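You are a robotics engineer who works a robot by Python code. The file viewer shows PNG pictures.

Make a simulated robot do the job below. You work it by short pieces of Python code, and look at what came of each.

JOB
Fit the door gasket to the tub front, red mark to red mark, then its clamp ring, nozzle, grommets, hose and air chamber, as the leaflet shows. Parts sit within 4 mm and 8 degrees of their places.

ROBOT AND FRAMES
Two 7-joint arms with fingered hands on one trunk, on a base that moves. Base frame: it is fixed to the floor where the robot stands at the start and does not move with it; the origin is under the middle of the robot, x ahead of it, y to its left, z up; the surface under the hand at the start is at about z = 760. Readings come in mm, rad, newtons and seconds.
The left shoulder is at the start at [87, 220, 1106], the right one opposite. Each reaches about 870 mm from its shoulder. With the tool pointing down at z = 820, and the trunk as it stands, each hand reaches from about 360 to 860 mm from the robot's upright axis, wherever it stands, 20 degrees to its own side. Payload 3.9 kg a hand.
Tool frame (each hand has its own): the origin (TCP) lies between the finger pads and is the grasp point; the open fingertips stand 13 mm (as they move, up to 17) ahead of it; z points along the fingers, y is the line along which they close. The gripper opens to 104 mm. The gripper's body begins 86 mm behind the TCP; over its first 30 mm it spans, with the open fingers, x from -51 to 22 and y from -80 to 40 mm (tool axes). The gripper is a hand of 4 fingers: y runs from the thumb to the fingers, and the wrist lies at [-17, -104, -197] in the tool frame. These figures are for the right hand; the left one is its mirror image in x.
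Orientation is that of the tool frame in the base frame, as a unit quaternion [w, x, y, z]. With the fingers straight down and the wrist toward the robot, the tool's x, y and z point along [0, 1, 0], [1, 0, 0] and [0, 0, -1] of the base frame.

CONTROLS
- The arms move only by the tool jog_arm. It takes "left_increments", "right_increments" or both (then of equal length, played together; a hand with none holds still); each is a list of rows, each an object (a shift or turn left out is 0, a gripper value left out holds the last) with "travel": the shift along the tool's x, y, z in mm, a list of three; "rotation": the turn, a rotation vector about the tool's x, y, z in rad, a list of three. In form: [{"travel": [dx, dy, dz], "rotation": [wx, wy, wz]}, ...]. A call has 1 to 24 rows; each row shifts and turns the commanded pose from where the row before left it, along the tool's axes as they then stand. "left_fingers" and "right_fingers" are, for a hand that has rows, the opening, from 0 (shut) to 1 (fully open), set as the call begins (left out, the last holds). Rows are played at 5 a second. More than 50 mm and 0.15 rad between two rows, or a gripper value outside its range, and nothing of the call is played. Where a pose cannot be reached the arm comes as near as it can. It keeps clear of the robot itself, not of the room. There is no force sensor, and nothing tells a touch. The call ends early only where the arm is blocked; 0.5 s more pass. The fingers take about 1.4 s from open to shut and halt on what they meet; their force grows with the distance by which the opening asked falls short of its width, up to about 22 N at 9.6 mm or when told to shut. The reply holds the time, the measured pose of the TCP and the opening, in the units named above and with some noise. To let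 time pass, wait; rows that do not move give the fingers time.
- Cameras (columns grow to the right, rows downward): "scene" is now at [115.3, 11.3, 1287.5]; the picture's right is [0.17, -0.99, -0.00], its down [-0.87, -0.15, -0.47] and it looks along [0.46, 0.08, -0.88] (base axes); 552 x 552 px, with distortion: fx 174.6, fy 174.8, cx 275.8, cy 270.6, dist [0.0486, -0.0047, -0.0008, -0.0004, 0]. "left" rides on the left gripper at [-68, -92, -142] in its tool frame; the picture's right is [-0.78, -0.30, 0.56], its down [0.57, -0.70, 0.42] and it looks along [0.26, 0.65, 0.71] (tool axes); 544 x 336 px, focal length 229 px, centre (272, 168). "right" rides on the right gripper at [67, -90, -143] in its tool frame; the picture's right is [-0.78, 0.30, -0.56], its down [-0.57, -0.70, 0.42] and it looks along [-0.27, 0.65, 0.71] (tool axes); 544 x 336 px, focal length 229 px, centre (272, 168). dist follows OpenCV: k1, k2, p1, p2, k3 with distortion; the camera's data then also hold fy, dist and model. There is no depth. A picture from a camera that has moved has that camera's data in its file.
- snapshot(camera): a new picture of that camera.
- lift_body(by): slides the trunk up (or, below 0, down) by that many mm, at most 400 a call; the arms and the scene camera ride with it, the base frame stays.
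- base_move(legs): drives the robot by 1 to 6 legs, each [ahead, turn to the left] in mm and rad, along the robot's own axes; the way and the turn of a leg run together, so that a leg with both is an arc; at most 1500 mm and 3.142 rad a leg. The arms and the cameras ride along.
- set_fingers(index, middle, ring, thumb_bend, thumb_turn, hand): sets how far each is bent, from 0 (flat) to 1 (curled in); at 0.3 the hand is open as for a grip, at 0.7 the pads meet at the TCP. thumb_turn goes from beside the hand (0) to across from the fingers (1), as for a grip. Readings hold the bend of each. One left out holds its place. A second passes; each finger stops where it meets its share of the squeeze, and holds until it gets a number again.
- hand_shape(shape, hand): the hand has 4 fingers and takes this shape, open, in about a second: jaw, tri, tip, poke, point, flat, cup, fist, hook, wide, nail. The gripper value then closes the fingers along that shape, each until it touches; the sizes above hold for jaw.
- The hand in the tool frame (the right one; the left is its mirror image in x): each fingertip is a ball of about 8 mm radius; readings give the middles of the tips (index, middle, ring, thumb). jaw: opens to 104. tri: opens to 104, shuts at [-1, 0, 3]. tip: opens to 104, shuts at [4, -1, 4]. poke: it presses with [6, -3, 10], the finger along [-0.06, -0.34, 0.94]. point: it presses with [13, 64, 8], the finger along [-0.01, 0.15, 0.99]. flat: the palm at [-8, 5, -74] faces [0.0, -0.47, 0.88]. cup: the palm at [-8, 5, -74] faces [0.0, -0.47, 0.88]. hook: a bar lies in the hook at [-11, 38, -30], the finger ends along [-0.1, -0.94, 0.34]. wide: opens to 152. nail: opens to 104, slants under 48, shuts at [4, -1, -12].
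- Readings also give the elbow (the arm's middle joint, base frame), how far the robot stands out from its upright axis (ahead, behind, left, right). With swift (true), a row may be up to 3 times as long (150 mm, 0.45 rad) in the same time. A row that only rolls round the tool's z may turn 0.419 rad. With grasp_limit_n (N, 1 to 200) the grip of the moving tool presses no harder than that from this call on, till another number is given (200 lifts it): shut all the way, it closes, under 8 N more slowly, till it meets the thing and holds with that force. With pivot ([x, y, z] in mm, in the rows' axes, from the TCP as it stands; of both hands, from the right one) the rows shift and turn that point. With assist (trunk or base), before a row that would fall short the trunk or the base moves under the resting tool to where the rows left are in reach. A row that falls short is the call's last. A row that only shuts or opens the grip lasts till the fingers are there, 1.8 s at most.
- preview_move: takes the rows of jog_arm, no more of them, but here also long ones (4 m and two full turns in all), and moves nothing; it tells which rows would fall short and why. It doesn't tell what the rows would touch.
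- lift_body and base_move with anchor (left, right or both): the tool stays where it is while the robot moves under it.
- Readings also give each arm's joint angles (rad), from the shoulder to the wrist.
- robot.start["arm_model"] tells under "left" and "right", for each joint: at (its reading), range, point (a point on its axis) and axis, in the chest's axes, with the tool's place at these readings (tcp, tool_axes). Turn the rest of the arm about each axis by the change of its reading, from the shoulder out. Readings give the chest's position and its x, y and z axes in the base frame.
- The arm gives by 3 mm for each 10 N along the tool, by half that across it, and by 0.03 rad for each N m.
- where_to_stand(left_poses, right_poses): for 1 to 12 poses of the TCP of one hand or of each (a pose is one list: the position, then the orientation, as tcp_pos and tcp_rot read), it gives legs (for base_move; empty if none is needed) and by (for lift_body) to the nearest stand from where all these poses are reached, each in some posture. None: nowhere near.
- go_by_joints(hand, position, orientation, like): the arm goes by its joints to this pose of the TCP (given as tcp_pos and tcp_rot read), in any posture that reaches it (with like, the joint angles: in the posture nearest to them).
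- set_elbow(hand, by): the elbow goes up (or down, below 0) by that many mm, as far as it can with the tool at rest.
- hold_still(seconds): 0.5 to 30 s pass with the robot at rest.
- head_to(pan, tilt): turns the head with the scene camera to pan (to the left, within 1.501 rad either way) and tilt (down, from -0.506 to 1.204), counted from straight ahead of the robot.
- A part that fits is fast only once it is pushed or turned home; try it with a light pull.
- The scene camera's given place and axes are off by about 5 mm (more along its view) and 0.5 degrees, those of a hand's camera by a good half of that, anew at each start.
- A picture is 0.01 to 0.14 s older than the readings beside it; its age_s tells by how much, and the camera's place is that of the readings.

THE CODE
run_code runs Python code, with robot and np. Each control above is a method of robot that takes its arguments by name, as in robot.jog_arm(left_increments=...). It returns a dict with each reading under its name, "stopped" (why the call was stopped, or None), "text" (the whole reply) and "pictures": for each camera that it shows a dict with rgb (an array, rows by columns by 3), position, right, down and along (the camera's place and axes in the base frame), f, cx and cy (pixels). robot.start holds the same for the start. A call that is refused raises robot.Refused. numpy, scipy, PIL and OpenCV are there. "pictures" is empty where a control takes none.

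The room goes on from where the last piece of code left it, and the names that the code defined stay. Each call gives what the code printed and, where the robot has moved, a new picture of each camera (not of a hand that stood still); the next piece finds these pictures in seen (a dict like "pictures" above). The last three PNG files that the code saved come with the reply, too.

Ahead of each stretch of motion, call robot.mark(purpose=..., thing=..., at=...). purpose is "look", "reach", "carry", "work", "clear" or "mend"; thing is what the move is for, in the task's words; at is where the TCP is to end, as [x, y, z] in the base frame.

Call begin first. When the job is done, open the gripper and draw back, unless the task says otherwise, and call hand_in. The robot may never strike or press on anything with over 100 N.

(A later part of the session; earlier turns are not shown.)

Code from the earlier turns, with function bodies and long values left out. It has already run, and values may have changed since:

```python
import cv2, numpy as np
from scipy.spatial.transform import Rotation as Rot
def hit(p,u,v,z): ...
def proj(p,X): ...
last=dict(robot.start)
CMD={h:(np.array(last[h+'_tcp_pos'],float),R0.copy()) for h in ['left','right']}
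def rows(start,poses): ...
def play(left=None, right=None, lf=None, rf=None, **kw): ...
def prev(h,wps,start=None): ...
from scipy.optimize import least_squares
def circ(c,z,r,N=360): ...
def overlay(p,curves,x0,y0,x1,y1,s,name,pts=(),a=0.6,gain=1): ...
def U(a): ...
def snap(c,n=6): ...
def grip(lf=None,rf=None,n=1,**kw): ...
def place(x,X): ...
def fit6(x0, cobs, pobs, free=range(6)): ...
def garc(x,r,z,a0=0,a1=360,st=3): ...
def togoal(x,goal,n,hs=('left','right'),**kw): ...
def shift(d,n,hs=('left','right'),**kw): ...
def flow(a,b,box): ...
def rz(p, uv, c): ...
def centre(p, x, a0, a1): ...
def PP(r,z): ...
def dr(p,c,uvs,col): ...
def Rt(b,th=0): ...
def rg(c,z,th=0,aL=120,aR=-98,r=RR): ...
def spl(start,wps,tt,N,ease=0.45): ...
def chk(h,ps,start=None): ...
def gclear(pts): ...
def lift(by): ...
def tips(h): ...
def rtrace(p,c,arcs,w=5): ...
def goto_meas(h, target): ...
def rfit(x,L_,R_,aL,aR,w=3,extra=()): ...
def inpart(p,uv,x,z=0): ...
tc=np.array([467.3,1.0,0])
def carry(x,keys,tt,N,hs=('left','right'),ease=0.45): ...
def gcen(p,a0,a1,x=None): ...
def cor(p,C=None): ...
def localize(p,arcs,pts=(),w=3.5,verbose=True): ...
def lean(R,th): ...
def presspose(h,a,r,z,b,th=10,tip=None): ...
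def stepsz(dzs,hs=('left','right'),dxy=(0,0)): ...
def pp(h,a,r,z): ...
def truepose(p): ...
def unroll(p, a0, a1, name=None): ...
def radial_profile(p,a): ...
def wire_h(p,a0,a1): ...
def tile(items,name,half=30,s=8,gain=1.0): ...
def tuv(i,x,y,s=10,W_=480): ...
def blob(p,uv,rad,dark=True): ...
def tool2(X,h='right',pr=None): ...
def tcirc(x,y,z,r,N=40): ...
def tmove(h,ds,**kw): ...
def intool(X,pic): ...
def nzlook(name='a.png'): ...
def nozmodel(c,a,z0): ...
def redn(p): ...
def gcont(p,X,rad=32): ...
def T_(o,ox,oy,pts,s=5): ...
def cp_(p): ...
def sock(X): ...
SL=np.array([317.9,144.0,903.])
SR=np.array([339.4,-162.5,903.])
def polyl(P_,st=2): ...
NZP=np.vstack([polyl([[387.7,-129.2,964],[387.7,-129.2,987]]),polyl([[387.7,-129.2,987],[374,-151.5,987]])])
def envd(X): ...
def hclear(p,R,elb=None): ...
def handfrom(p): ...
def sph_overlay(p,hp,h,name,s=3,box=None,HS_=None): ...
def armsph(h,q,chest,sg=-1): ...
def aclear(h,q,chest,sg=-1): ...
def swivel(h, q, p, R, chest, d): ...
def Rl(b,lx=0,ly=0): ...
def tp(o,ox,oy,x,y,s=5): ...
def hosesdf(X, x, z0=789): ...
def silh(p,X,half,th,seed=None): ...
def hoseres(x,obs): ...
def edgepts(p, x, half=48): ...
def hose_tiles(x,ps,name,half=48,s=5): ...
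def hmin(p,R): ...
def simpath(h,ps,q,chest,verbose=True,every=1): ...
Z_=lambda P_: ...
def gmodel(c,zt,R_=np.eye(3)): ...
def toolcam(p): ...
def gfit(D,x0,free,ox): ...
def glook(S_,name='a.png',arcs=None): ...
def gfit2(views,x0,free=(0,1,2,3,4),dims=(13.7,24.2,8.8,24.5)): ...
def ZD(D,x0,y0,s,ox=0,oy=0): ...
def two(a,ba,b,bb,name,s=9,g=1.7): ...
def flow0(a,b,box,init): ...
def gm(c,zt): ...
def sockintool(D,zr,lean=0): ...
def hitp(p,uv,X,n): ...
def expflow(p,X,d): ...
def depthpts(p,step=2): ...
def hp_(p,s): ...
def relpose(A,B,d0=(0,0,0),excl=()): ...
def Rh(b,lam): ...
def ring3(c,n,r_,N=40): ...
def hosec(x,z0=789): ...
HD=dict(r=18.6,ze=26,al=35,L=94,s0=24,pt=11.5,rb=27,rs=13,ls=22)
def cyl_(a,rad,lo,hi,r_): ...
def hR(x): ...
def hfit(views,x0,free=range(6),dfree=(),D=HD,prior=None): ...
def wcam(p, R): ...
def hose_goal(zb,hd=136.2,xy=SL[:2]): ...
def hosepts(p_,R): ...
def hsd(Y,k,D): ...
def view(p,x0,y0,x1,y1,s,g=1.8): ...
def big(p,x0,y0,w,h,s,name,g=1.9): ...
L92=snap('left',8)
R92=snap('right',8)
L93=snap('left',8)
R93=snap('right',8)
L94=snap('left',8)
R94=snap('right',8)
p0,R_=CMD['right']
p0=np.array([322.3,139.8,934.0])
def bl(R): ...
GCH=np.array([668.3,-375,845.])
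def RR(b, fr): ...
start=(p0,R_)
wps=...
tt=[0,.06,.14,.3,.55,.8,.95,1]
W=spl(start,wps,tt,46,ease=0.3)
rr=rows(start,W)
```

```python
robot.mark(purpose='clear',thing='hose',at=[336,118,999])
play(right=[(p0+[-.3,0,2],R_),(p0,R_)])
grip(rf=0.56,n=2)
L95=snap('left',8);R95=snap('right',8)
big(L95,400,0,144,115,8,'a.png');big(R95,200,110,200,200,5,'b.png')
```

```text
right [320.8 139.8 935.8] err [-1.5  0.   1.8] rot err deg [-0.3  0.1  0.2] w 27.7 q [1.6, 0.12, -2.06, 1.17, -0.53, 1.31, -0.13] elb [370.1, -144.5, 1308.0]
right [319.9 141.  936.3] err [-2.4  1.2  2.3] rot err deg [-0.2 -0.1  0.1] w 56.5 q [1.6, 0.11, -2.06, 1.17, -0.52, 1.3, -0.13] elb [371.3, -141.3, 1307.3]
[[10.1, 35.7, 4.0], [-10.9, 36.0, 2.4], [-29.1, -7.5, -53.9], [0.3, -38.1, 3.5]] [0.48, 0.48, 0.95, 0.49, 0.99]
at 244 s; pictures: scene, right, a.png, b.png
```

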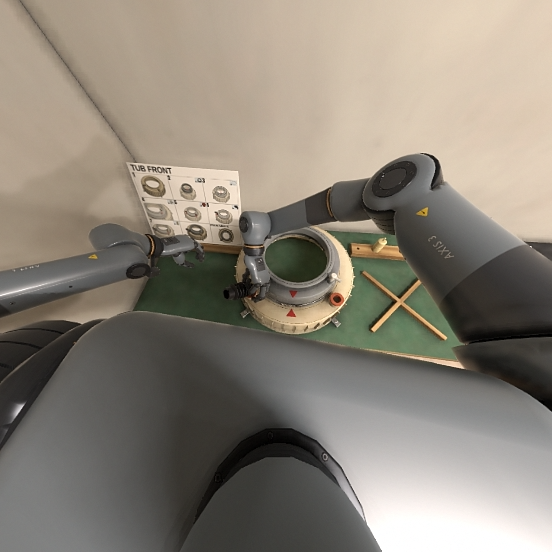

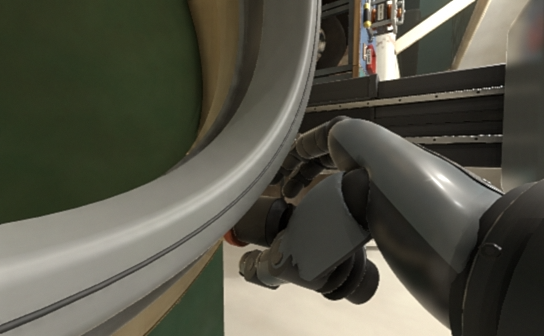

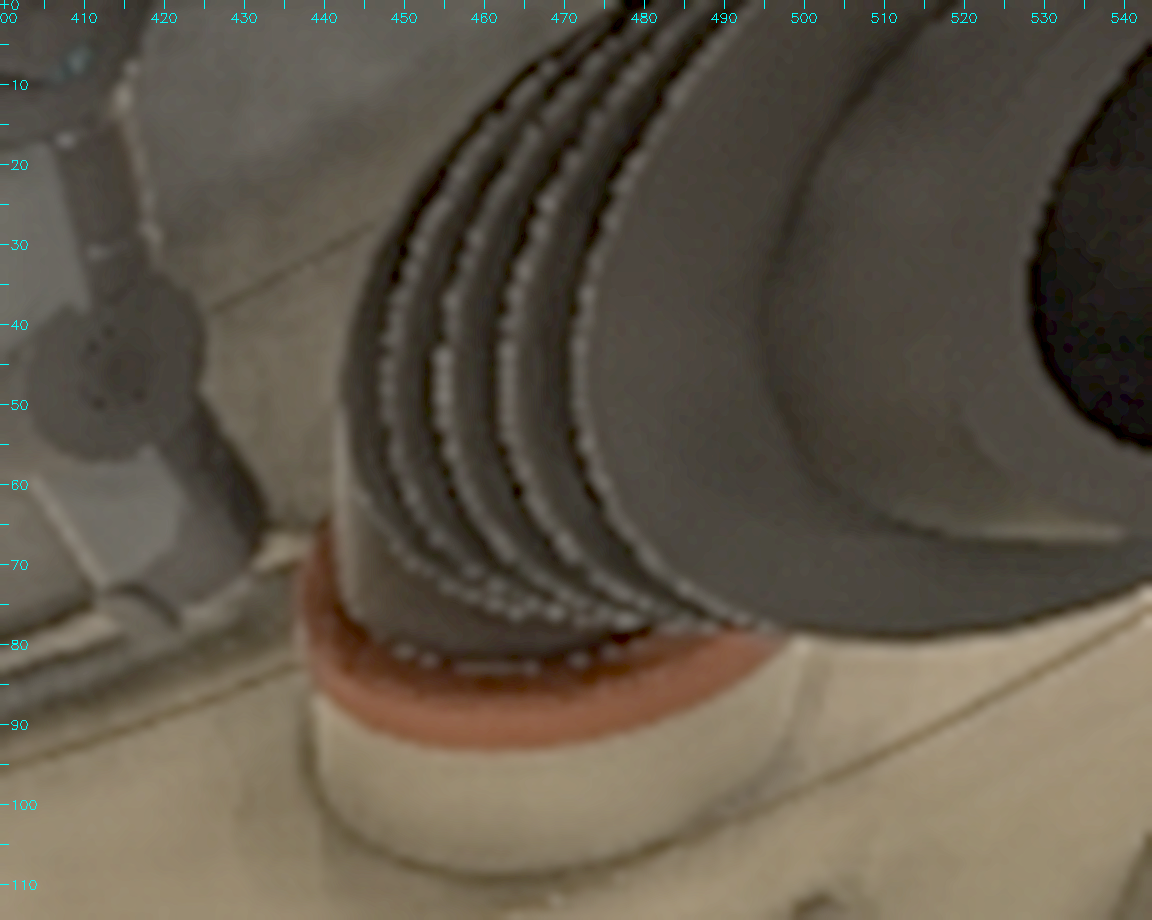

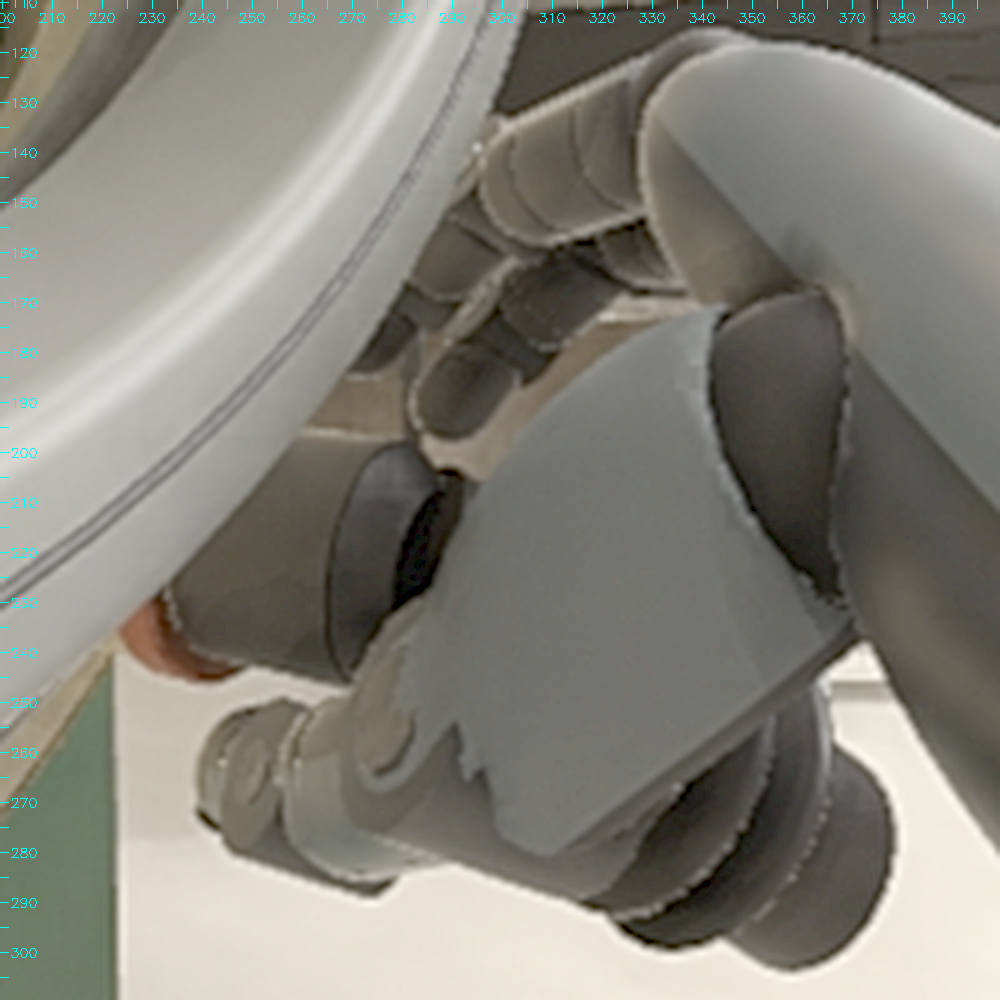

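```python
W=spl(CMD['right'],wps,tt,47,ease=0.3)
play(right=W[:10])
R96=snap('right',8);L96=snap('left',8)
robot.mark(purpose='reach',thing='air chamber',at=[670,-375,905])
play(right=W[10:33])
S96=snap('scene',8);L97=snap('left',8)
print(last['chest position'])
big(R96,170,120,260,200,4,'a.png');big(S96,210,255,150,90,8,'b.png')
```

```text
right [ 344.   103.8 1025.6] err [-3.5  0.6  1.3] rot err deg [0.  0.2 0.1] w 56.5 q [1.76, 0.38, -2.0, 1.43, -0.48, 1.31, 0.02] elb [378.1, -199.5, 1378.5]
right [ 578.9 -252.4 1058.5] err [-1.6  1.1  3.1] rot err deg [ 0.2 -0.  -0. ] w 56.5 q [1.68, 1.42, -2.2, 1.65, -0.41, 0.48, 1.83] elb [238.0, -456.8, 1418.8]
[0.8, -0.2, 1320.5]
at 252 s; pictures: scene, right, a.png, b.png
```

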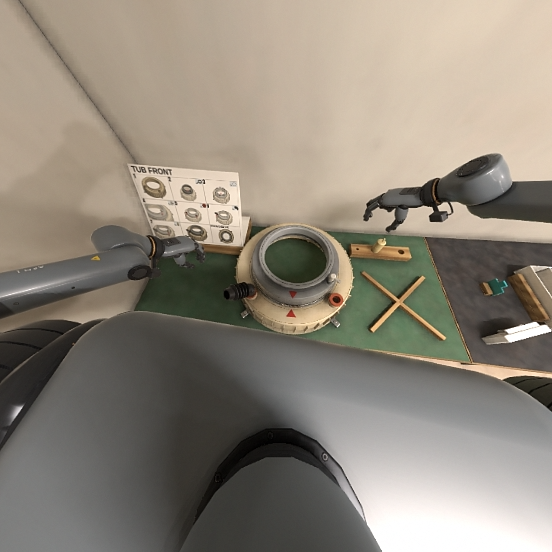

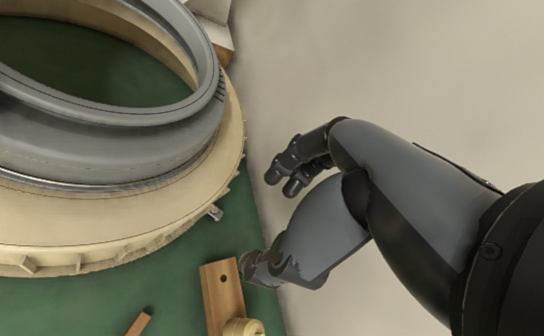

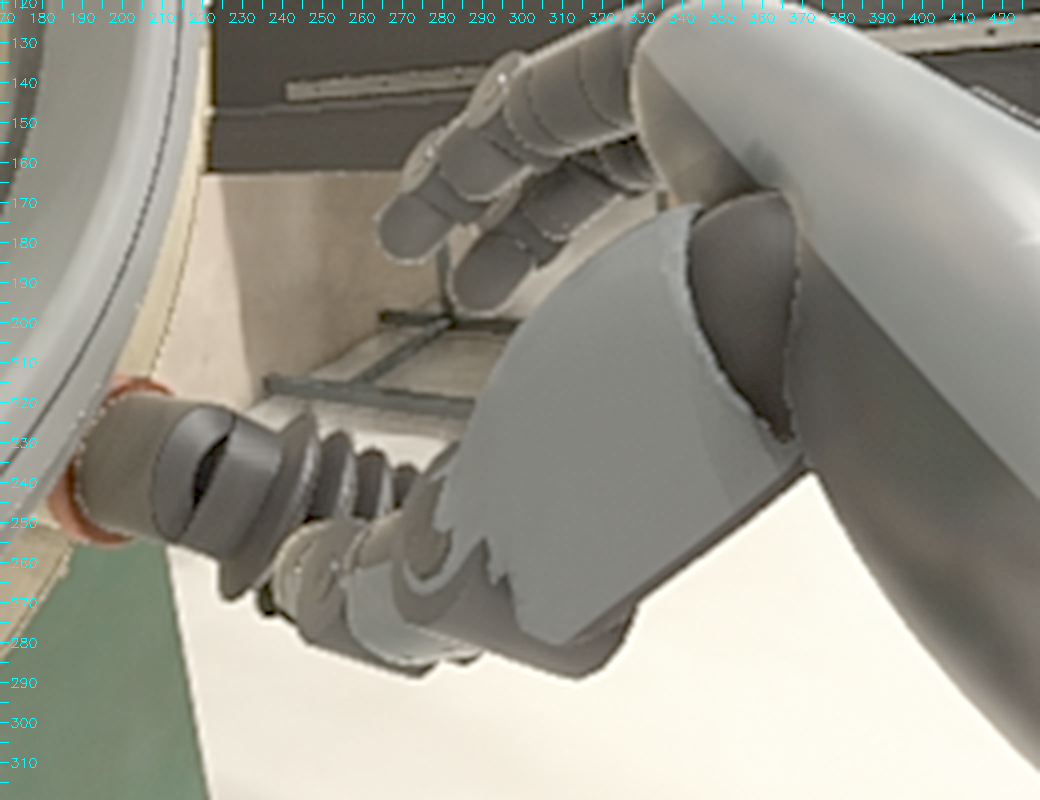

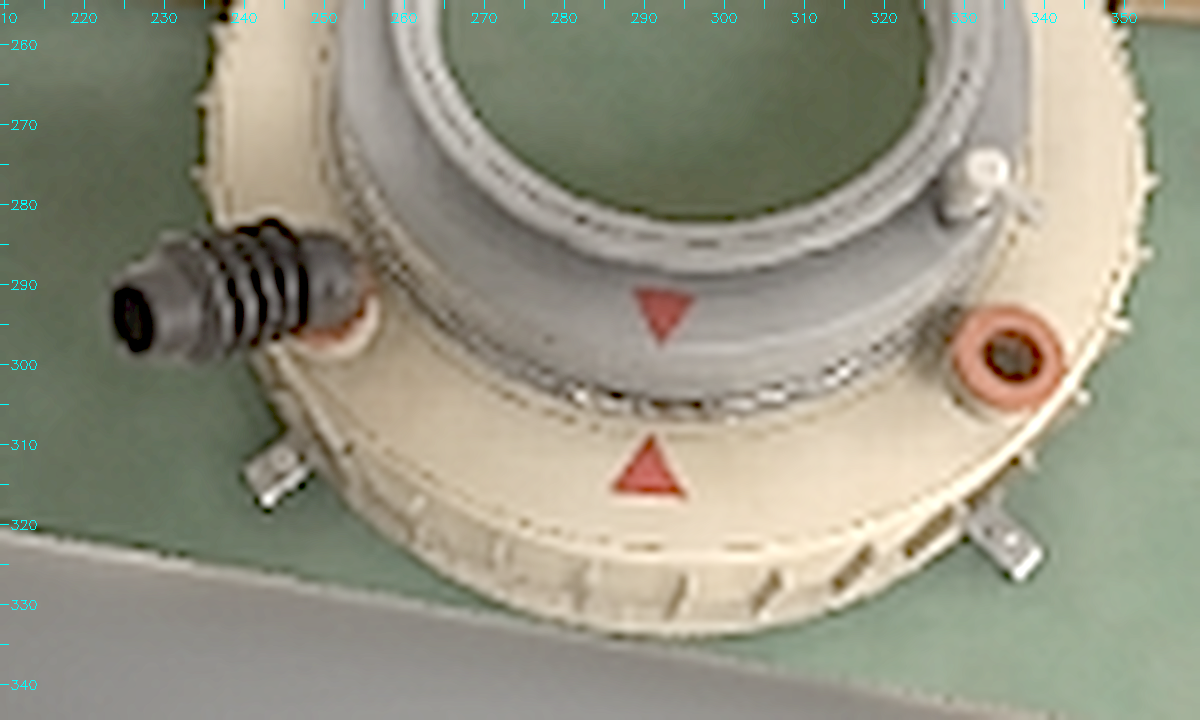

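```python
def hmodel(hd):
    e=np.array([SL[0],SL[1],911.8+HD['ze']]);d=U(hd)*np.cos(np.radians(HD['al']))+[0,0,np.sin(np.radians(HD['al']))]
    return np.vstack([ring3(e+d*(HD['s0']+k*HD['pt']),d,HD['rb'],60) for k in (0,4)]+[ring3(e+d*HD['L'],d,HD['r'])]+[circ(SL,911.8,24.2,40)])
overlay(cor(S96),[hmodel(136.2),hmodel(128)[120:-40]],210,265,280,320,14,'a.png',gain=1.6)
overlay(cor(L97),[hmodel(136.2),hmodel(128)[:-40]],400,0,544,115,8,'b.png',gain=1.9)
r=robot.preview_move(right_increments=rows(CMD['right'],W[33:]+[(GCH,Rt(-15))]));print(r['text'])
```

```text
every row is in reach
right fingertips at the last pose, as now bent (base frame): [[704.0, -373.0, 842.0], [698.0, -393.0, 843.0], [652.0, -401.0, 900.0], [630.0, -364.0, 843.0]]
at 252 s; pictures: scene, a.png, b.png
```

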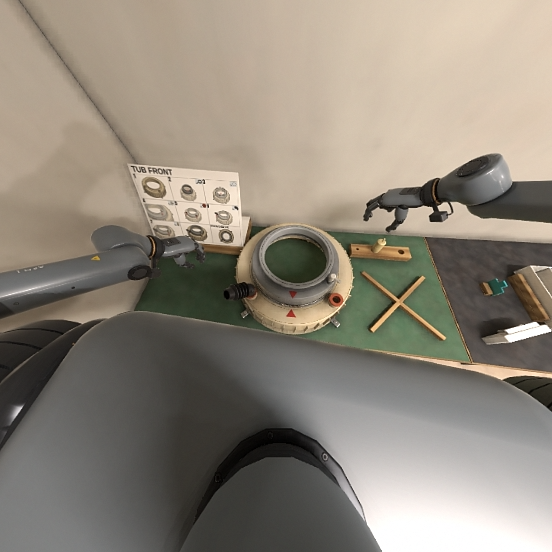

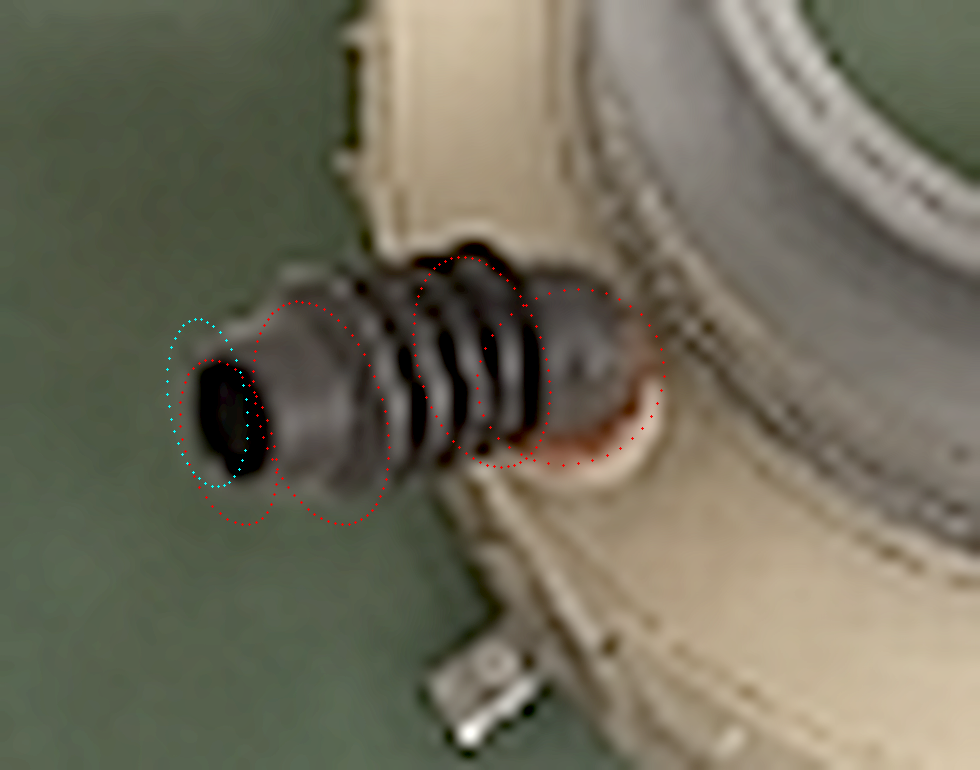

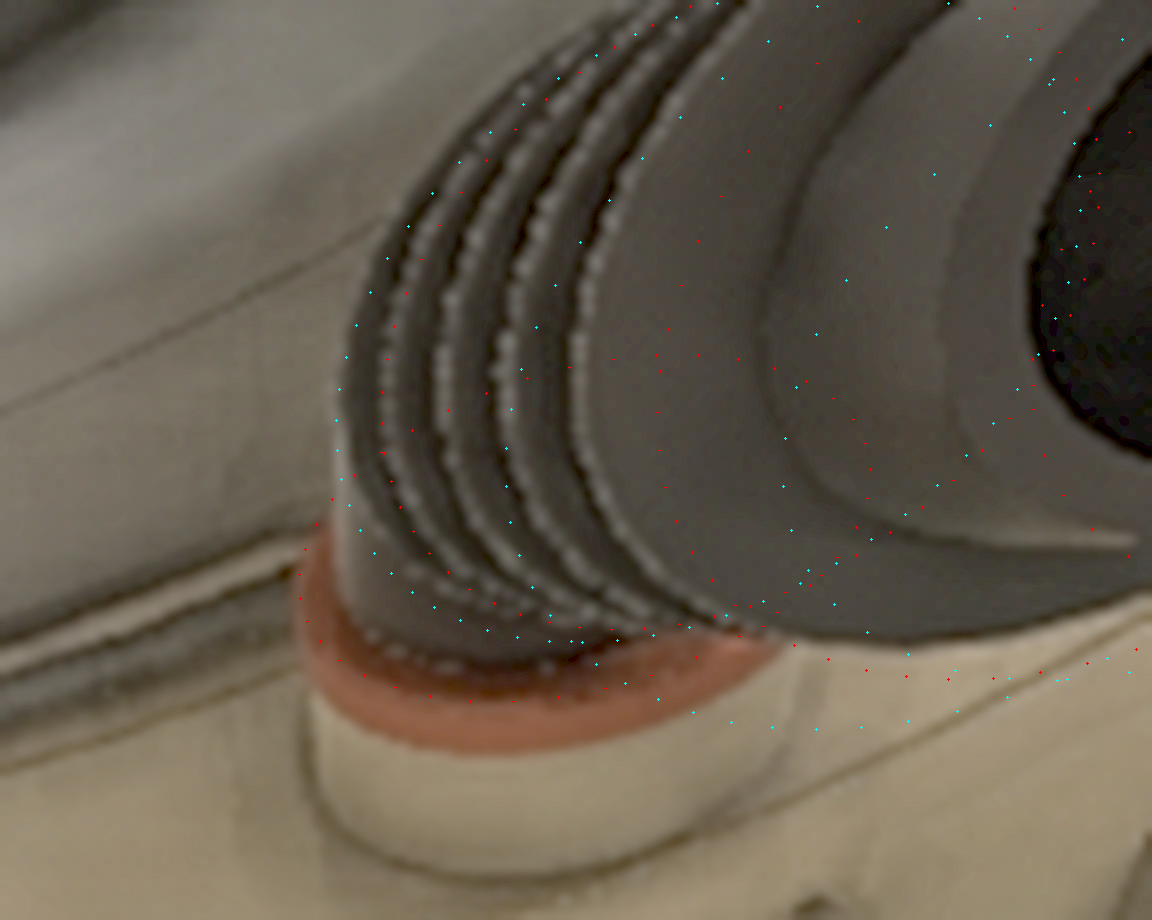

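```python
def pl(a,x0,y0,s): return np.array(a,float)/s+[x0-.5,y0-.5]
r5=pl([(572,400),(577,300),(605,200),(672,100),(738,10),(592,490),(645,580),(720,622),(900,646),(1050,626),(1145,596)],400,0,8)
r1=pl([(340,400),(352,320),(385,235),(450,150),(540,65),(620,15),(352,480)],400,0,8)
op=pl([(1030,280),(1040,215),(1075,150),(1145,60),(1040,350),(1075,410),(1145,458)],400,0,8)
se=pl([(232,418)],210,265,14)
qL=cor(L97);qS=cor(S96)
# register on the grommet/socket: measured shift of model vs picture
def res(x,free_end=True):
    hd,al,ze,L,ri=x
    e=np.array([SL[0],SL[1],911.8+ze]);d=U(hd)*np.cos(np.radians(al))+[0,0,np.sin(np.radians(al))]
    o=[]
    for pts,s_,r_ in ((r5,70,26.2),(r1,24,26.2),(op,L,ri)):
        uv=proj(qL,ring3(e+d*s_,d,r_,720));o.append(np.linalg.norm(pts[:,None]-uv[None],axis=2).min(1)*.5)
    o.append((proj(qS,e+d*L)[0]-se[0])*2.0*1.5)
    o.append([(ze-26)/1.5,(L-94)/2])
    return np.concatenate(o)
r=least_squares(res,[133,36,26,94,14],loss='soft_l1');print(np.round(r.x,1),np.round(r.fun,1))
print('radial',np.degrees(np.arctan2(SL[1]-tc[1],SL[0]-tc[0])))
print(hit(qS,*se[0],911.8+26+94*np.sin(np.radians(37))))
```

```text
[132.4  38.2  26.4  93.6  12.7] [ 0.1  0.2  0.5  0.1  0.5  0.   0.5  0.1  0.5  0.3  0.1  0.9  0.8  0.9  0.5  0.4  0.3  1.   0.5  0.2  0.2  0.2  0.4  0.2  1.3 -1.2 -1.8  0.3 -0.2]
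radial 136.2538797799797
[267.2 197.1 994.4]
at 252 s; pictures: none, as the robot has not moved
```

```python
W2=spl(CMD['right'],[(np.array([628,-328,1008.]),RR(18,0)),(np.array([662,-370,940.]),Rt(-10)),(GCH+[2,0,58],Rt(-15))],[0,.42,.82,1],16,ease=0.25)
rr=rows(CMD['right'],W2);print(max(np.linalg.norm(r['travel']) for r in rr),max(np.linalg.norm(r['rotation']) for r in rr))
play(right=W2,rf=0.62)
R98=snap('right',10);S98=snap('scene',10)
print(last['chest position'],last['right_fingertips'])
big(R98,170,150,160,160,7,'a.png');big(S98,350,200,70,70,12,'b.png')
```

```text
15.89111016404941 0.10407200889710362
right [ 668.3 -373.7  904.2] err [-2.   1.3  1.2] rot err deg [0.1 0.1 0.3] w 62.7 q [1.48, 1.03, -2.39, 1.37, 0.53, -0.29, 2.04] elb [313.8, -401.4, 1347.6]
[0.1, 0.4, 1316.8] [[9.8, 40.0, 3.9], [-11.9, 40.0, 3.1], [-29.1, -7.5, -53.9], [0.3, -41.0, 3.2]]
at 256 s; pictures: scene, right, a.png, b.png
```

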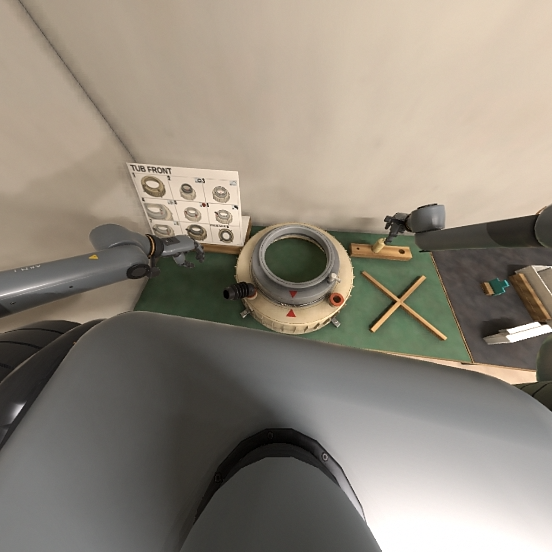

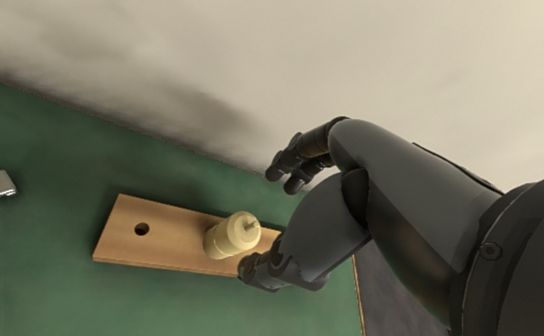

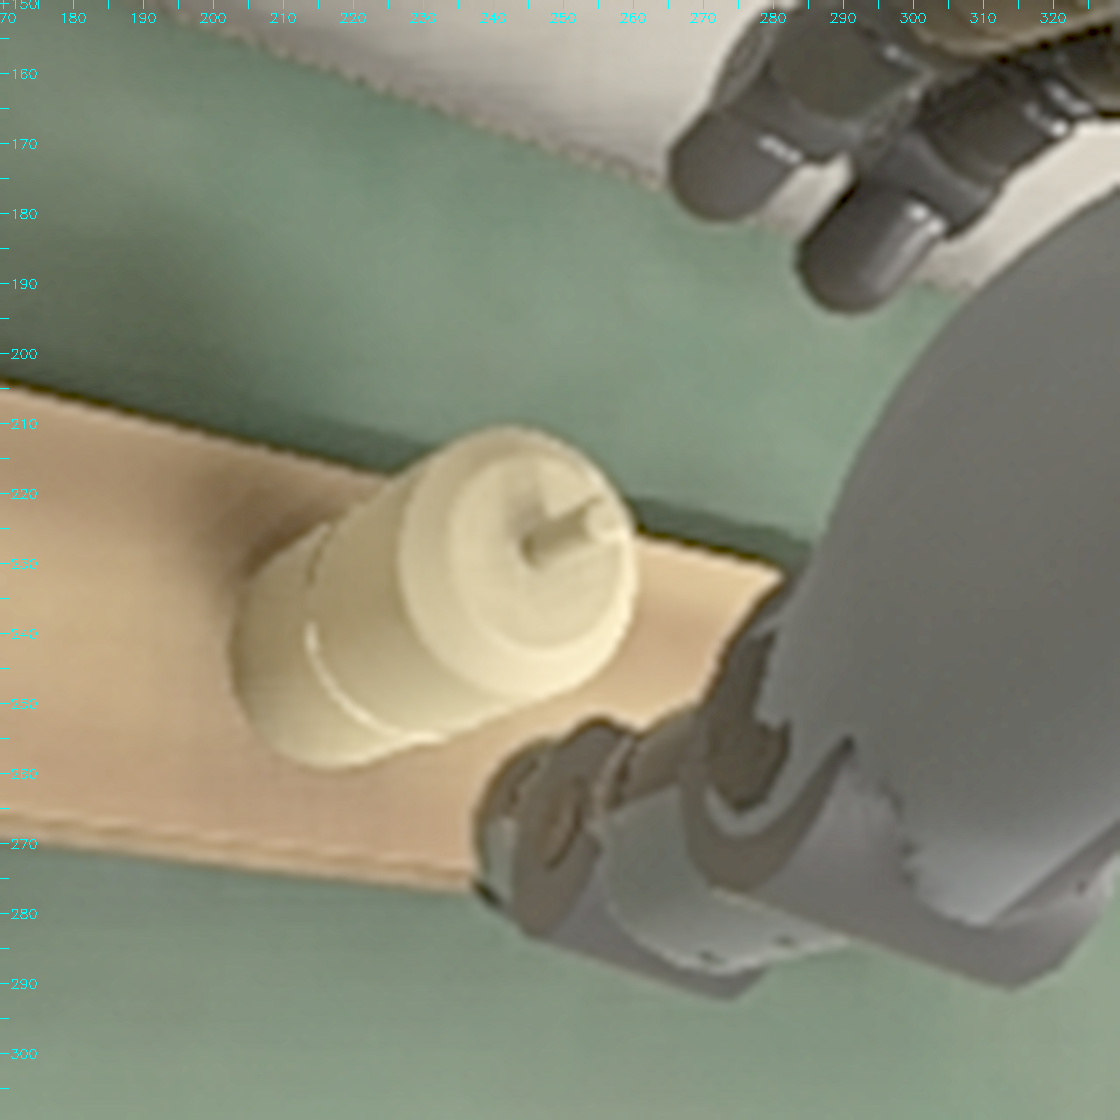

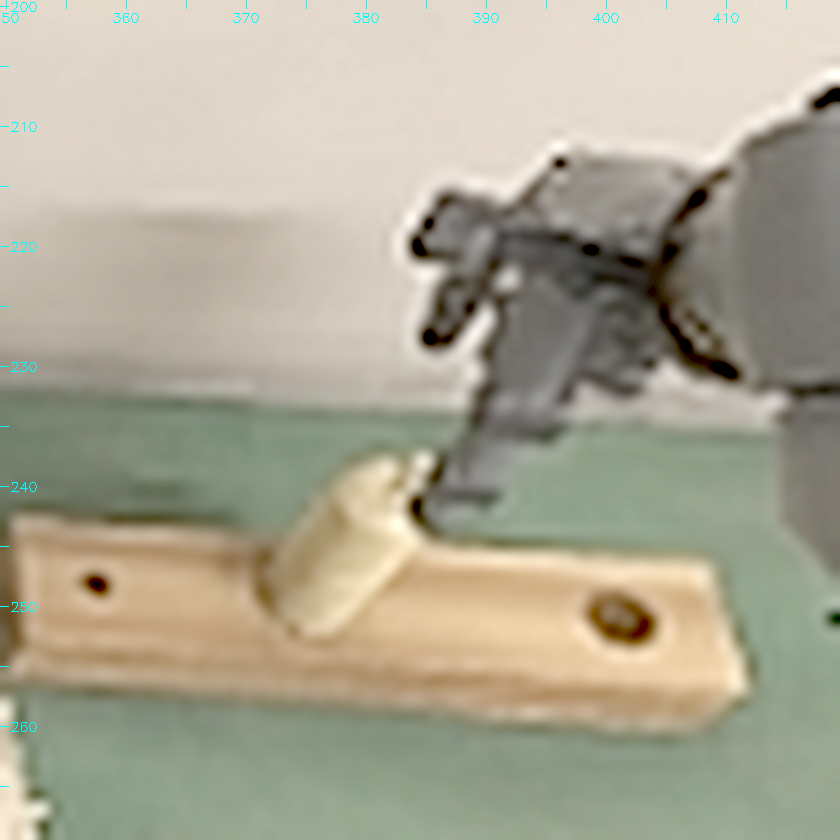

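```python
q=cor(R98)
PB=pl([(232,655),(238,605),(245,710),(275,752),(330,769)],170,150,7)
PS=pl([(310,635),(322,678),(360,718),(420,738),(318,560)],170,150,7)
PH=pl([(400,560),(408,500),(445,447),(510,427),(570,447),(615,495),(638,570),(620,640),(570,686),(510,696),(450,672),(412,620)],170,150,7)
PT=pl([(452,555),(470,490),(520,460),(470,612),(530,646),(590,630),(622,590)],170,150,7)
tb=pl([(535,548)],170,150,7);tp=pl([(603,522)],170,150,7)
def res(x):
    cx,cy,r_,zs,zh,zt,rt,zz=x;o=[]
    for P_,z,rr_ in ((PB,789,r_),(PS,zs,r_+.5),(PH,zh,r_),(PT,zt,rt)):
        X=np.array([hit(q,u,v,z) for u,v in P_]);o.append(np.linalg.norm(X[:,:2]-[cx,cy],axis=1)-rr_)
    o.append(hit(q,*tb[0],zt)[:2]-[cx,cy]);o.append(hit(q,*tp[0],zz)[:2]-[cx,cy])
    return np.concatenate(o)
r=least_squares(res,[668,-375,18,820,852,858,13,877]);print(np.round(r.x,1),np.round(r.fun,1))
P_,Rr=handfrom(R98);print(P_,CMD['right'][0])
print('tool',Rr.T@(np.array([r.x[0],r.x[1],P_[2]])-P_))
# scene cross-check
print(hit(cor(S98),374.6,248.6,789), hit(q,142,229.5,789))
```

```text
[ 669.1 -376.2   18.3  822.9  853.7  858.2   12.8  875.1] [-0.5  0.  -0.2  0.6  0.4 -0.2  0.4  0.2 -0.  -0.6 -0.2  0.   0.3  0.2  0.1 -0.   0.1 -0.2 -0.5 -0.3  0.3  0.1  0.  -0.2 -0.2  0.4 -0.4 -0.4  0.7  0.3  0.6
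 -0.1 -0.1]
[ 668.  -374.4  904.1] [ 670.3 -375.   903. ]
tool [-1.5  1.6 -0. ]
[ 674.8 -375.   789. ] [ 662.2 -296.4  789. ]
at 256 s; pictures: none, as the robot has not moved
```

```python
p,R=CMD['right'];g=p+R@np.array([-.8,.6,0]);g[2]=841.5
robot.mark(purpose='reach',thing='air chamber',at=[float(a) for a in g])
play(right=spl(CMD['right'],[(g,R)],[0,1],6,ease=0.7))
R99=snap('right',8)
big(R99,190,130,160,160,6,'a.png')
q=cor(R99);P_,Rr=handfrom(R99);print(P_)
overlay(q,[circ([669.1,-376.2],z,r_,50) for z,r_ in ((789,18.3),(822.9,18.8),(853.7,18.3))],200,150,330,290,7,'b.png',gain=1.6)
```

```text
right [ 667.3 -375.7  842.9] err [-3.4  0.2  1.4] rot err deg [ 0.1 -0.1  0.4] w 62.7 q [1.2, 0.95, -2.16, 1.17, 0.48, -0.29, 1.96] elb [310.9, -399.0, 1281.0]
[ 668.4 -376.8  842.4]
at 258 s; pictures: scene, right, a.png, b.png
```

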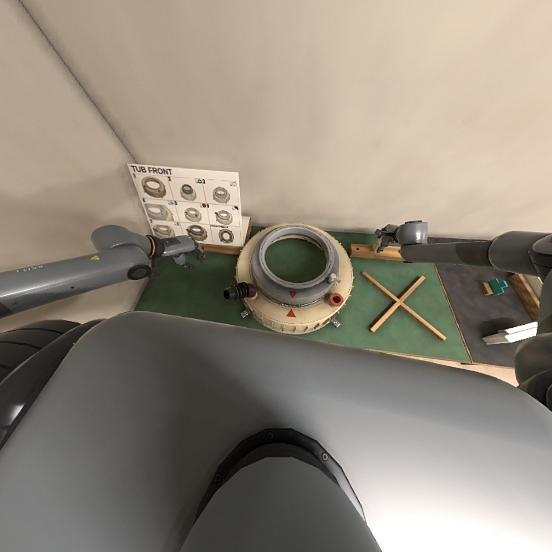

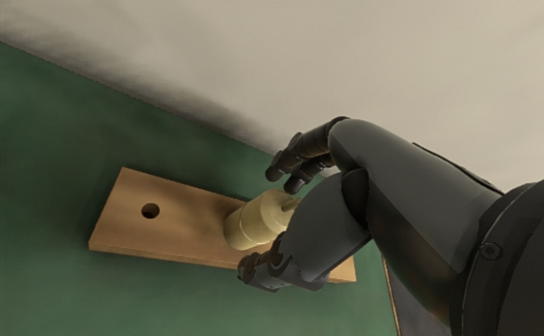

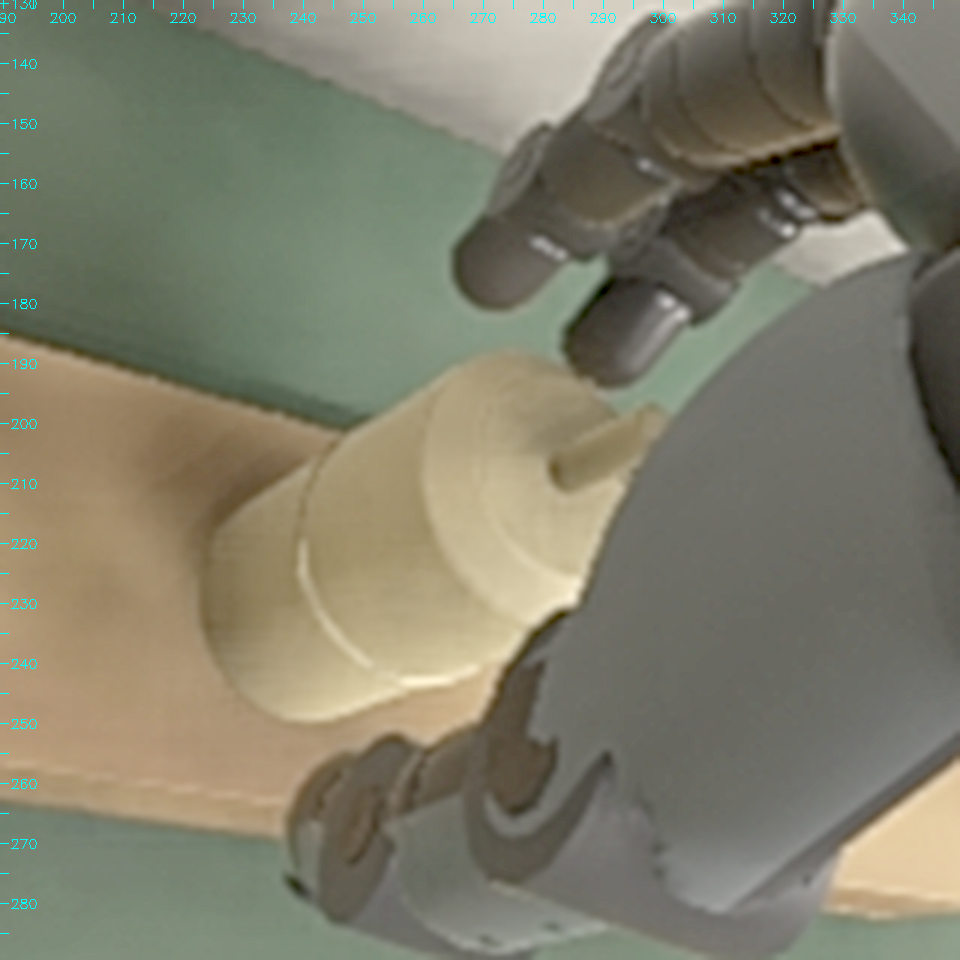

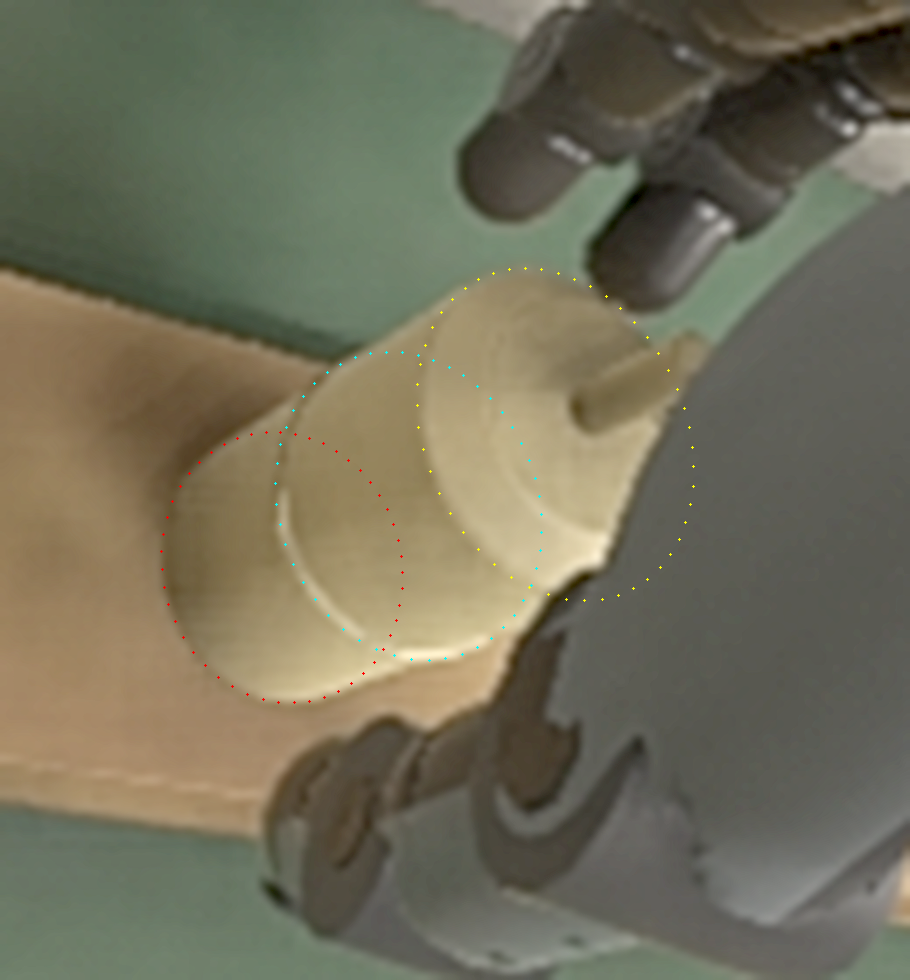

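```python
grip(rf=0.0,n=3,grasp_limit_n=22)
R100=snap('right',8)
overlay(cor(R100),[circ([669.1,-376.2],z,r_,50) for z,r_ in ((789,18.3),(822.9,18.8),(853.7,18.3))],200,150,330,290,7,'b.png',gain=1.6)
p,R=CMD['right']
for dz in (0,75,130):
    # same as a trunk higher by dz
    Wp=[(p+[0,0,max(40,dz)-dz],R),(np.array([520,-320,1000.-dz]),Rt(-35)),(np.array([370,-240,1000.-dz]),Rt(-52)),(np.array([345,-165,995.-dz]),Rt(-56)),(np.array([345,-163.3,955.-dz]),Rt(-56))]
    print(dz);prev('right',Wp)
print(robot.start['text'][:1500])
```

```text
right [ 667.7 -375.3  843. ] err [-3.   0.6  1.5] rot err deg [ 0.1 -0.1  0.4] w 29.0 q [1.2, 0.95, -2.15, 1.17, 0.48, -0.29, 1.96] elb [310.9, -399.0, 1281.0]
[[9.0, 20.7, 3.4], [-10.8, 21.3, 3.5], [-29.8, -6.3, -58.4], [0.3, -23.9, 3.1]] [0.61, 0.61, 0.98, 0.59, 1.0]
0
every row is in reach
right fingertips at the last pose, as now bent (base frame): [[361.0, -174.0, 952.0], [345.0, -186.0, 953.0], [314.0, -174.0, 1015.0], [329.0, -143.0, 953.0]]
75
every row is in reach
right fingertips at the last pose, as now bent (base frame): [[361.0, -174.0, 877.0], [345.0, -186.0, 878.0], [314.0, -174.0, 940.0], [329.0, -143.0, 878.0]]
130
every row is in reach
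right fingertips at the last pose, as now bent (base frame): [[361.0, -174.0, 822.0], [345.0, -186.0, 823.0], [314.0, -174.0, 885.0], [329.0, -143.0, 823.0]]
time: 0.0
left_tcp_pos: [572.4, 148.0, 1057.8]
left_tcp_rot: [0.0, 0.707, 0.707, 0.0]
left_gripper_width: 103.7
left_shape: jaw
left_bend: [0.3, 0.3, 0.3, 0.3, 0.98]
left_fingertips: [[-11.4, 58.8, 2.8], [11.8, 60.0, 4.1], [34.9, 58.9, 0.6], [0.6, -60.3, 1.4]]
left_joint angles: [0.981, 0.857, -0.459, 2.087, 0.902, -1.869, 0.972]
left_elbow: [315.4, 391.9, 1035.2]
right_tcp_pos: [554.2, -248.1, 1158.7]
right_tcp_rot: [0.0, 0.707, 0.707, 0.0]
right_gripper_width: 103.8
right_shape: jaw
right_bend: [0.3, 0.3, 0.3, 0.3, 0.98]
right_fingertips: [[11.9, 59.2, 3.3], [-11.1, 59.6, 4.0], [-35.7, 59.2, 0.5], [-0.4, -59.6, 1.4]]
right_joint angles: [1.091, 1.18, -0.302, 2.002, 1.262, -1.855, 0.829]
right_elbow: [272.0, -446.8, 1111.2]
trunk travel left (down, up): [-550.0, 390.0]
robot x, y, heading: [-5.1, -0.4, -0.004]
stands out: [649.0, 235.0, 468.0, 525.0]
chest position: [0.2, -0.1, 1096.7]
chest axes: [[1.0, 0.0, -0.0002], [0.0, 1.0, 0.0], [0.0002, 0.0, 1.0]]
head pan, tilt: [0.173, 1.082]
at 260 s; pictures: scene, right, b.png
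```

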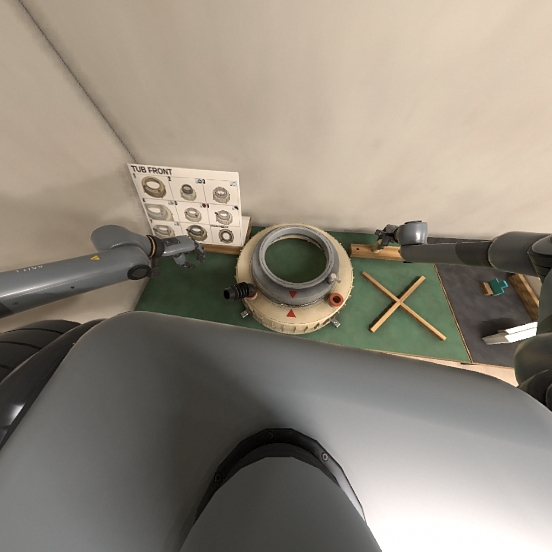

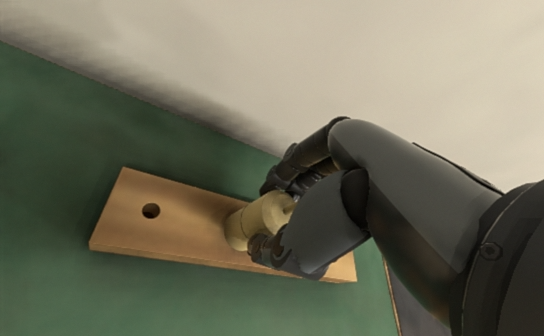

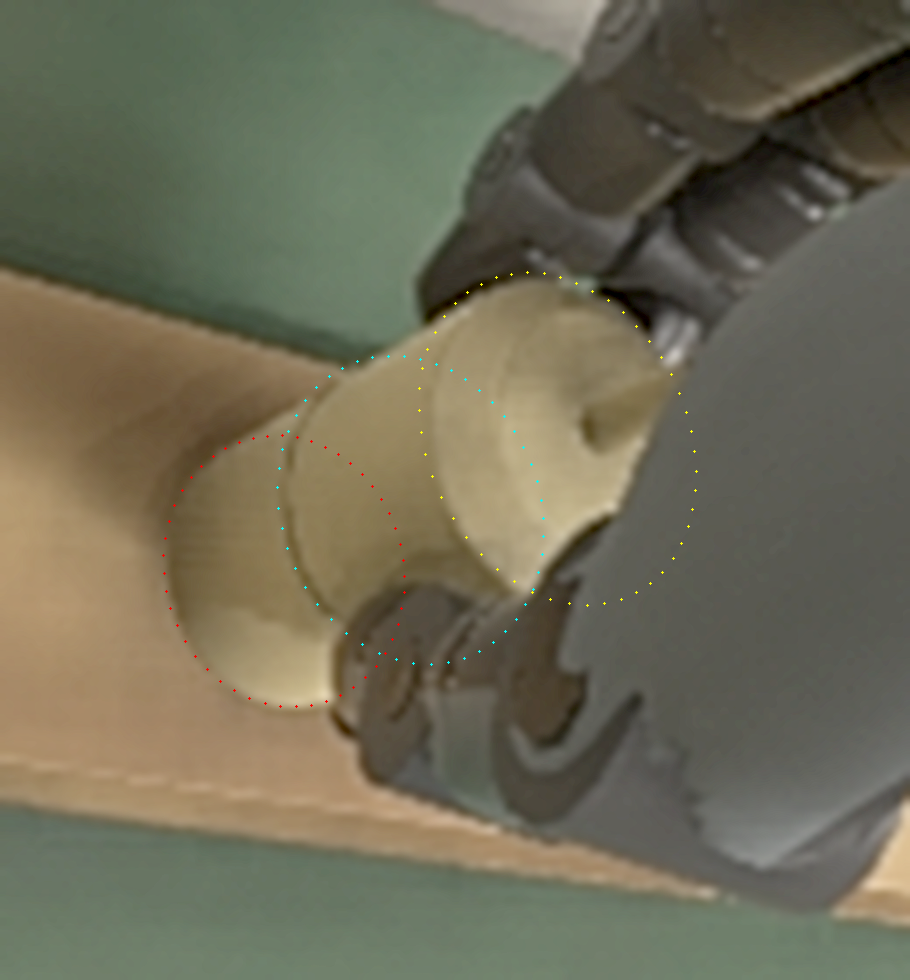

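```python
p,R=CMD['right'];RC=Rt(-64)
HOV=np.array([SR[0]+4.5,SR[1]+0.5,1003.])
wps=[(p+[0,0,20],R),(p+[0,0,42],R),(np.array([620,-362,945.]),Rt(-22)),(np.array([480,-310,1005.]),Rt(-42)),(np.array([365,-238,1018.]),Rt(-60)),(HOV+[-3,-26,8],RC),(HOV,RC)]
tt=[0,.08,.15,.3,.55,.78,.9,1]
WC=spl(CMD['right'],wps,tt,30,ease=0.3)
rr=rows(CMD['right'],WC);print(max(np.linalg.norm(r['travel']) for r in rr),max(np.linalg.norm(r['rotation']) for r in rr))
ext=[(HOV-[0,0,d],RC) for d in (10,20,30,40,48)]
q=simpath('right',WC+ext,last['right_joint angles'],last['chest position'],every=2)
for P_,Q in (WC+ext)[18:]:
    ax=np.array([P_+[-3,-2,-z] for z in np.arange(-12,54,4)]);print(np.round(P_),round(envd(ax).min()-18.8,1),[round(envd(P_+[-3,-2,0]+Q@np.array(t)).min()-9,1) for t in ([9,21,3],[10,32,-15],[0,-24,3])])
print(np.round(NZP[[0,-1]]))
prev('right',WC[1::2]+ext)
```

```text
26.486262187386924 0.05349240231890189
0 [ 671. -376.  847.] e 0.0 mg 0.48 cam 120 [1.2, 1.0, -2.1, 1.2, 0.5, -0.3, 1.9] [ 308. -404. 1278.]
2 [ 671. -376.  861.] e 0.0 mg 0.62 cam 132 [1.1, 1.0, -1.9, 1.3, 0.6, -0.4, 1.7] [ 298. -415. 1278.]
4 [ 671. -376.  880.] e 0.0 mg 0.72 cam 148 [1.1, 1.1, -1.8, 1.3, 0.6, -0.5, 1.6] [ 288. -426. 1282.]
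6 [ 661. -373.  906.] e 0.0 mg 0.83 tipt 152 [1.1, 1.2, -1.7, 1.5, 0.6, -0.6, 1.6] [ 273. -442. 1292.]
8 [ 631. -365.  936.] e 0.0 mg 0.85 tipt 145 [1.0, 1.3, -1.6, 1.7, 0.6, -0.7, 1.6] [ 247. -463. 1307.]
10 [ 597. -355.  960.] e 0.0 mg 0.66 tipt 136 [1.0, 1.4, -1.6, 1.9, 0.6, -0.9, 1.7] [ 225. -477. 1318.]
12 [ 554. -340.  981.] e 0.0 mg 0.45 tipt 128 [1.0, 1.5, -1.5, 2.1, 0.6, -1.1, 1.8] [ 203. -488. 1328.]
14 [ 508. -322.  998.] e 0.0 mg 0.26 tipt 126 [0.9, 1.5, -1.4, 2.3, 0.5, -1.2, 2.0] [ 185. -495. 1336.]
16 [ 466. -303. 1007.] e 0.0 mg 0.11 tipt 124 [0.8, 1.6, -1.4, 2.4, 0.5, -1.4, 2.1] [ 177. -497. 1335.]
18 [ 422. -281. 1013.] e 23.8 mg 0.02 th 109 [0.8, 1.5, -1.4, 2.5, 0.5, -1.6, 2.3] [ 175. -498. 1325.]
20 [ 385. -257. 1017.] e 73.2 mg 0.02 th 107 [0.6, 1.5, -1.3, 2.5, 0.5, -1.8, 2.4] [ 175. -496. 1294.]
22 [ 361. -232. 1018.] e 69.5 mg 0.02 th 71 [0.5, 1.3, -1.1, 2.5, 0.5, -2.0, 2.4] [ 176. -482. 1234.]
24 [ 345. -203. 1014.] e 66.5 mg 0.02 th 30 [0.7, 1.2, -1.3, 2.5, 0.6, -2.0, 2.6] [ 215. -465. 1235.]
26 [ 341. -181. 1009.] e 67.0 mg 0.02 tipt 18 [1.0, 1.1, -1.6, 2.5, 0.7, -2.0, 2.9] [ 263. -444. 1267.]
28 [ 342. -167. 1005.] e 57.3 mg 0.02 tipt -1 [1.1, 1.1, -1.7, 2.5, 0.8, -2.0, 2.9] [ 287. -426. 1278.]
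30 [ 344. -162.  993.] e 40.0 mg 0.02 tipt 1 [1.1, 1.0, -1.7, 2.5, 0.8, -2.0, 3.0] [ 293. -418. 1271.]
32 [ 344. -162.  973.] e 16.8 mg 0.02 tipt 22 [1.0, 1.0, -1.7, 2.5, 0.7, -2.0, 2.9] [ 288. -417. 1252.]
34 [ 344. -162.  955.] e 1.5 mg 0.02 palm2 19 [0.9, 1.0, -1.7, 2.5, 0.6, -2.0, 2.9] [ 281. -416. 1234.]
worst 79.2 0.02 -7.0
[ 422. -281. 1013.] 77.0 [np.float64(133.5), np.float64(152.8), np.float64(103.6)]
[ 402. -270. 1015.] 75.1 [np.float64(125.3), np.float64(139.4), np.float64(88.6)]
[ 385. -257. 1017.] 73.4 [np.float64(110.1), np.float64(124.6), np.float64(76.3)]
[ 371. -245. 1018.] 69.8 [np.float64(96.9), np.float64(111.6), np.float64(66.1)]
[ 361. -232. 1018.] 58.4 [np.float64(84.4), np.float64(99.3), np.float64(57.3)]
[ 352. -217. 1016.] 46.7 [np.float64(70.6), np.float64(85.5), np.float64(49.1)]
[ 345. -203. 1014.] 36.7 [np.float64(57.6), np.float64(72.4), np.float64(43.1)]
[ 341. -191. 1012.] 28.8 [np.float64(46.8), np.float64(61.5), np.float64(38.9)]
[ 341. -181. 1009.] 22.3 [np.float64(38.0), np.float64(52.8), np.float64(35.5)]
[ 341. -174. 1007.] 17.3 [np.float64(30.4), np.float64(45.2), np.float64(33.5)]
[ 342. -167. 1005.] 13.2 [np.float64(23.9), np.float64(38.7), np.float64(31.9)]
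[ 344. -162. 1003.] 9.6 [np.float64(18.2), np.float64(33.2), np.float64(30.4)]
[ 344. -162.  993.] 9.6 [np.float64(15.8), np.float64(27.6), np.float64(28.7)]
[ 344. -162.  983.] 9.6 [np.float64(16.4), np.float64(23.8), np.float64(29.1)]
[ 344. -162.  973.] 9.6 [np.float64(19.9), np.float64(22.2), np.float64(31.7)]
[ 344. -162.  963.] 8.8 [np.float64(25.6), np.float64(23.3), np.float64(29.8)]
[ 344. -162.  955.] 0.8 [np.float64(31.2), np.float64(25.8), np.float64(26.5)]
[[ 388. -129.  964.]
 [ 374. -152.  987.]]
every row is in reach
right fingertips at the last pose, as now bent (base frame): [[358.0, -175.0, 952.0], [341.0, -185.0, 953.0], [312.0, -168.0, 1015.0], [331.0, -140.0, 953.0]]
at 260 s; pictures: scene
```

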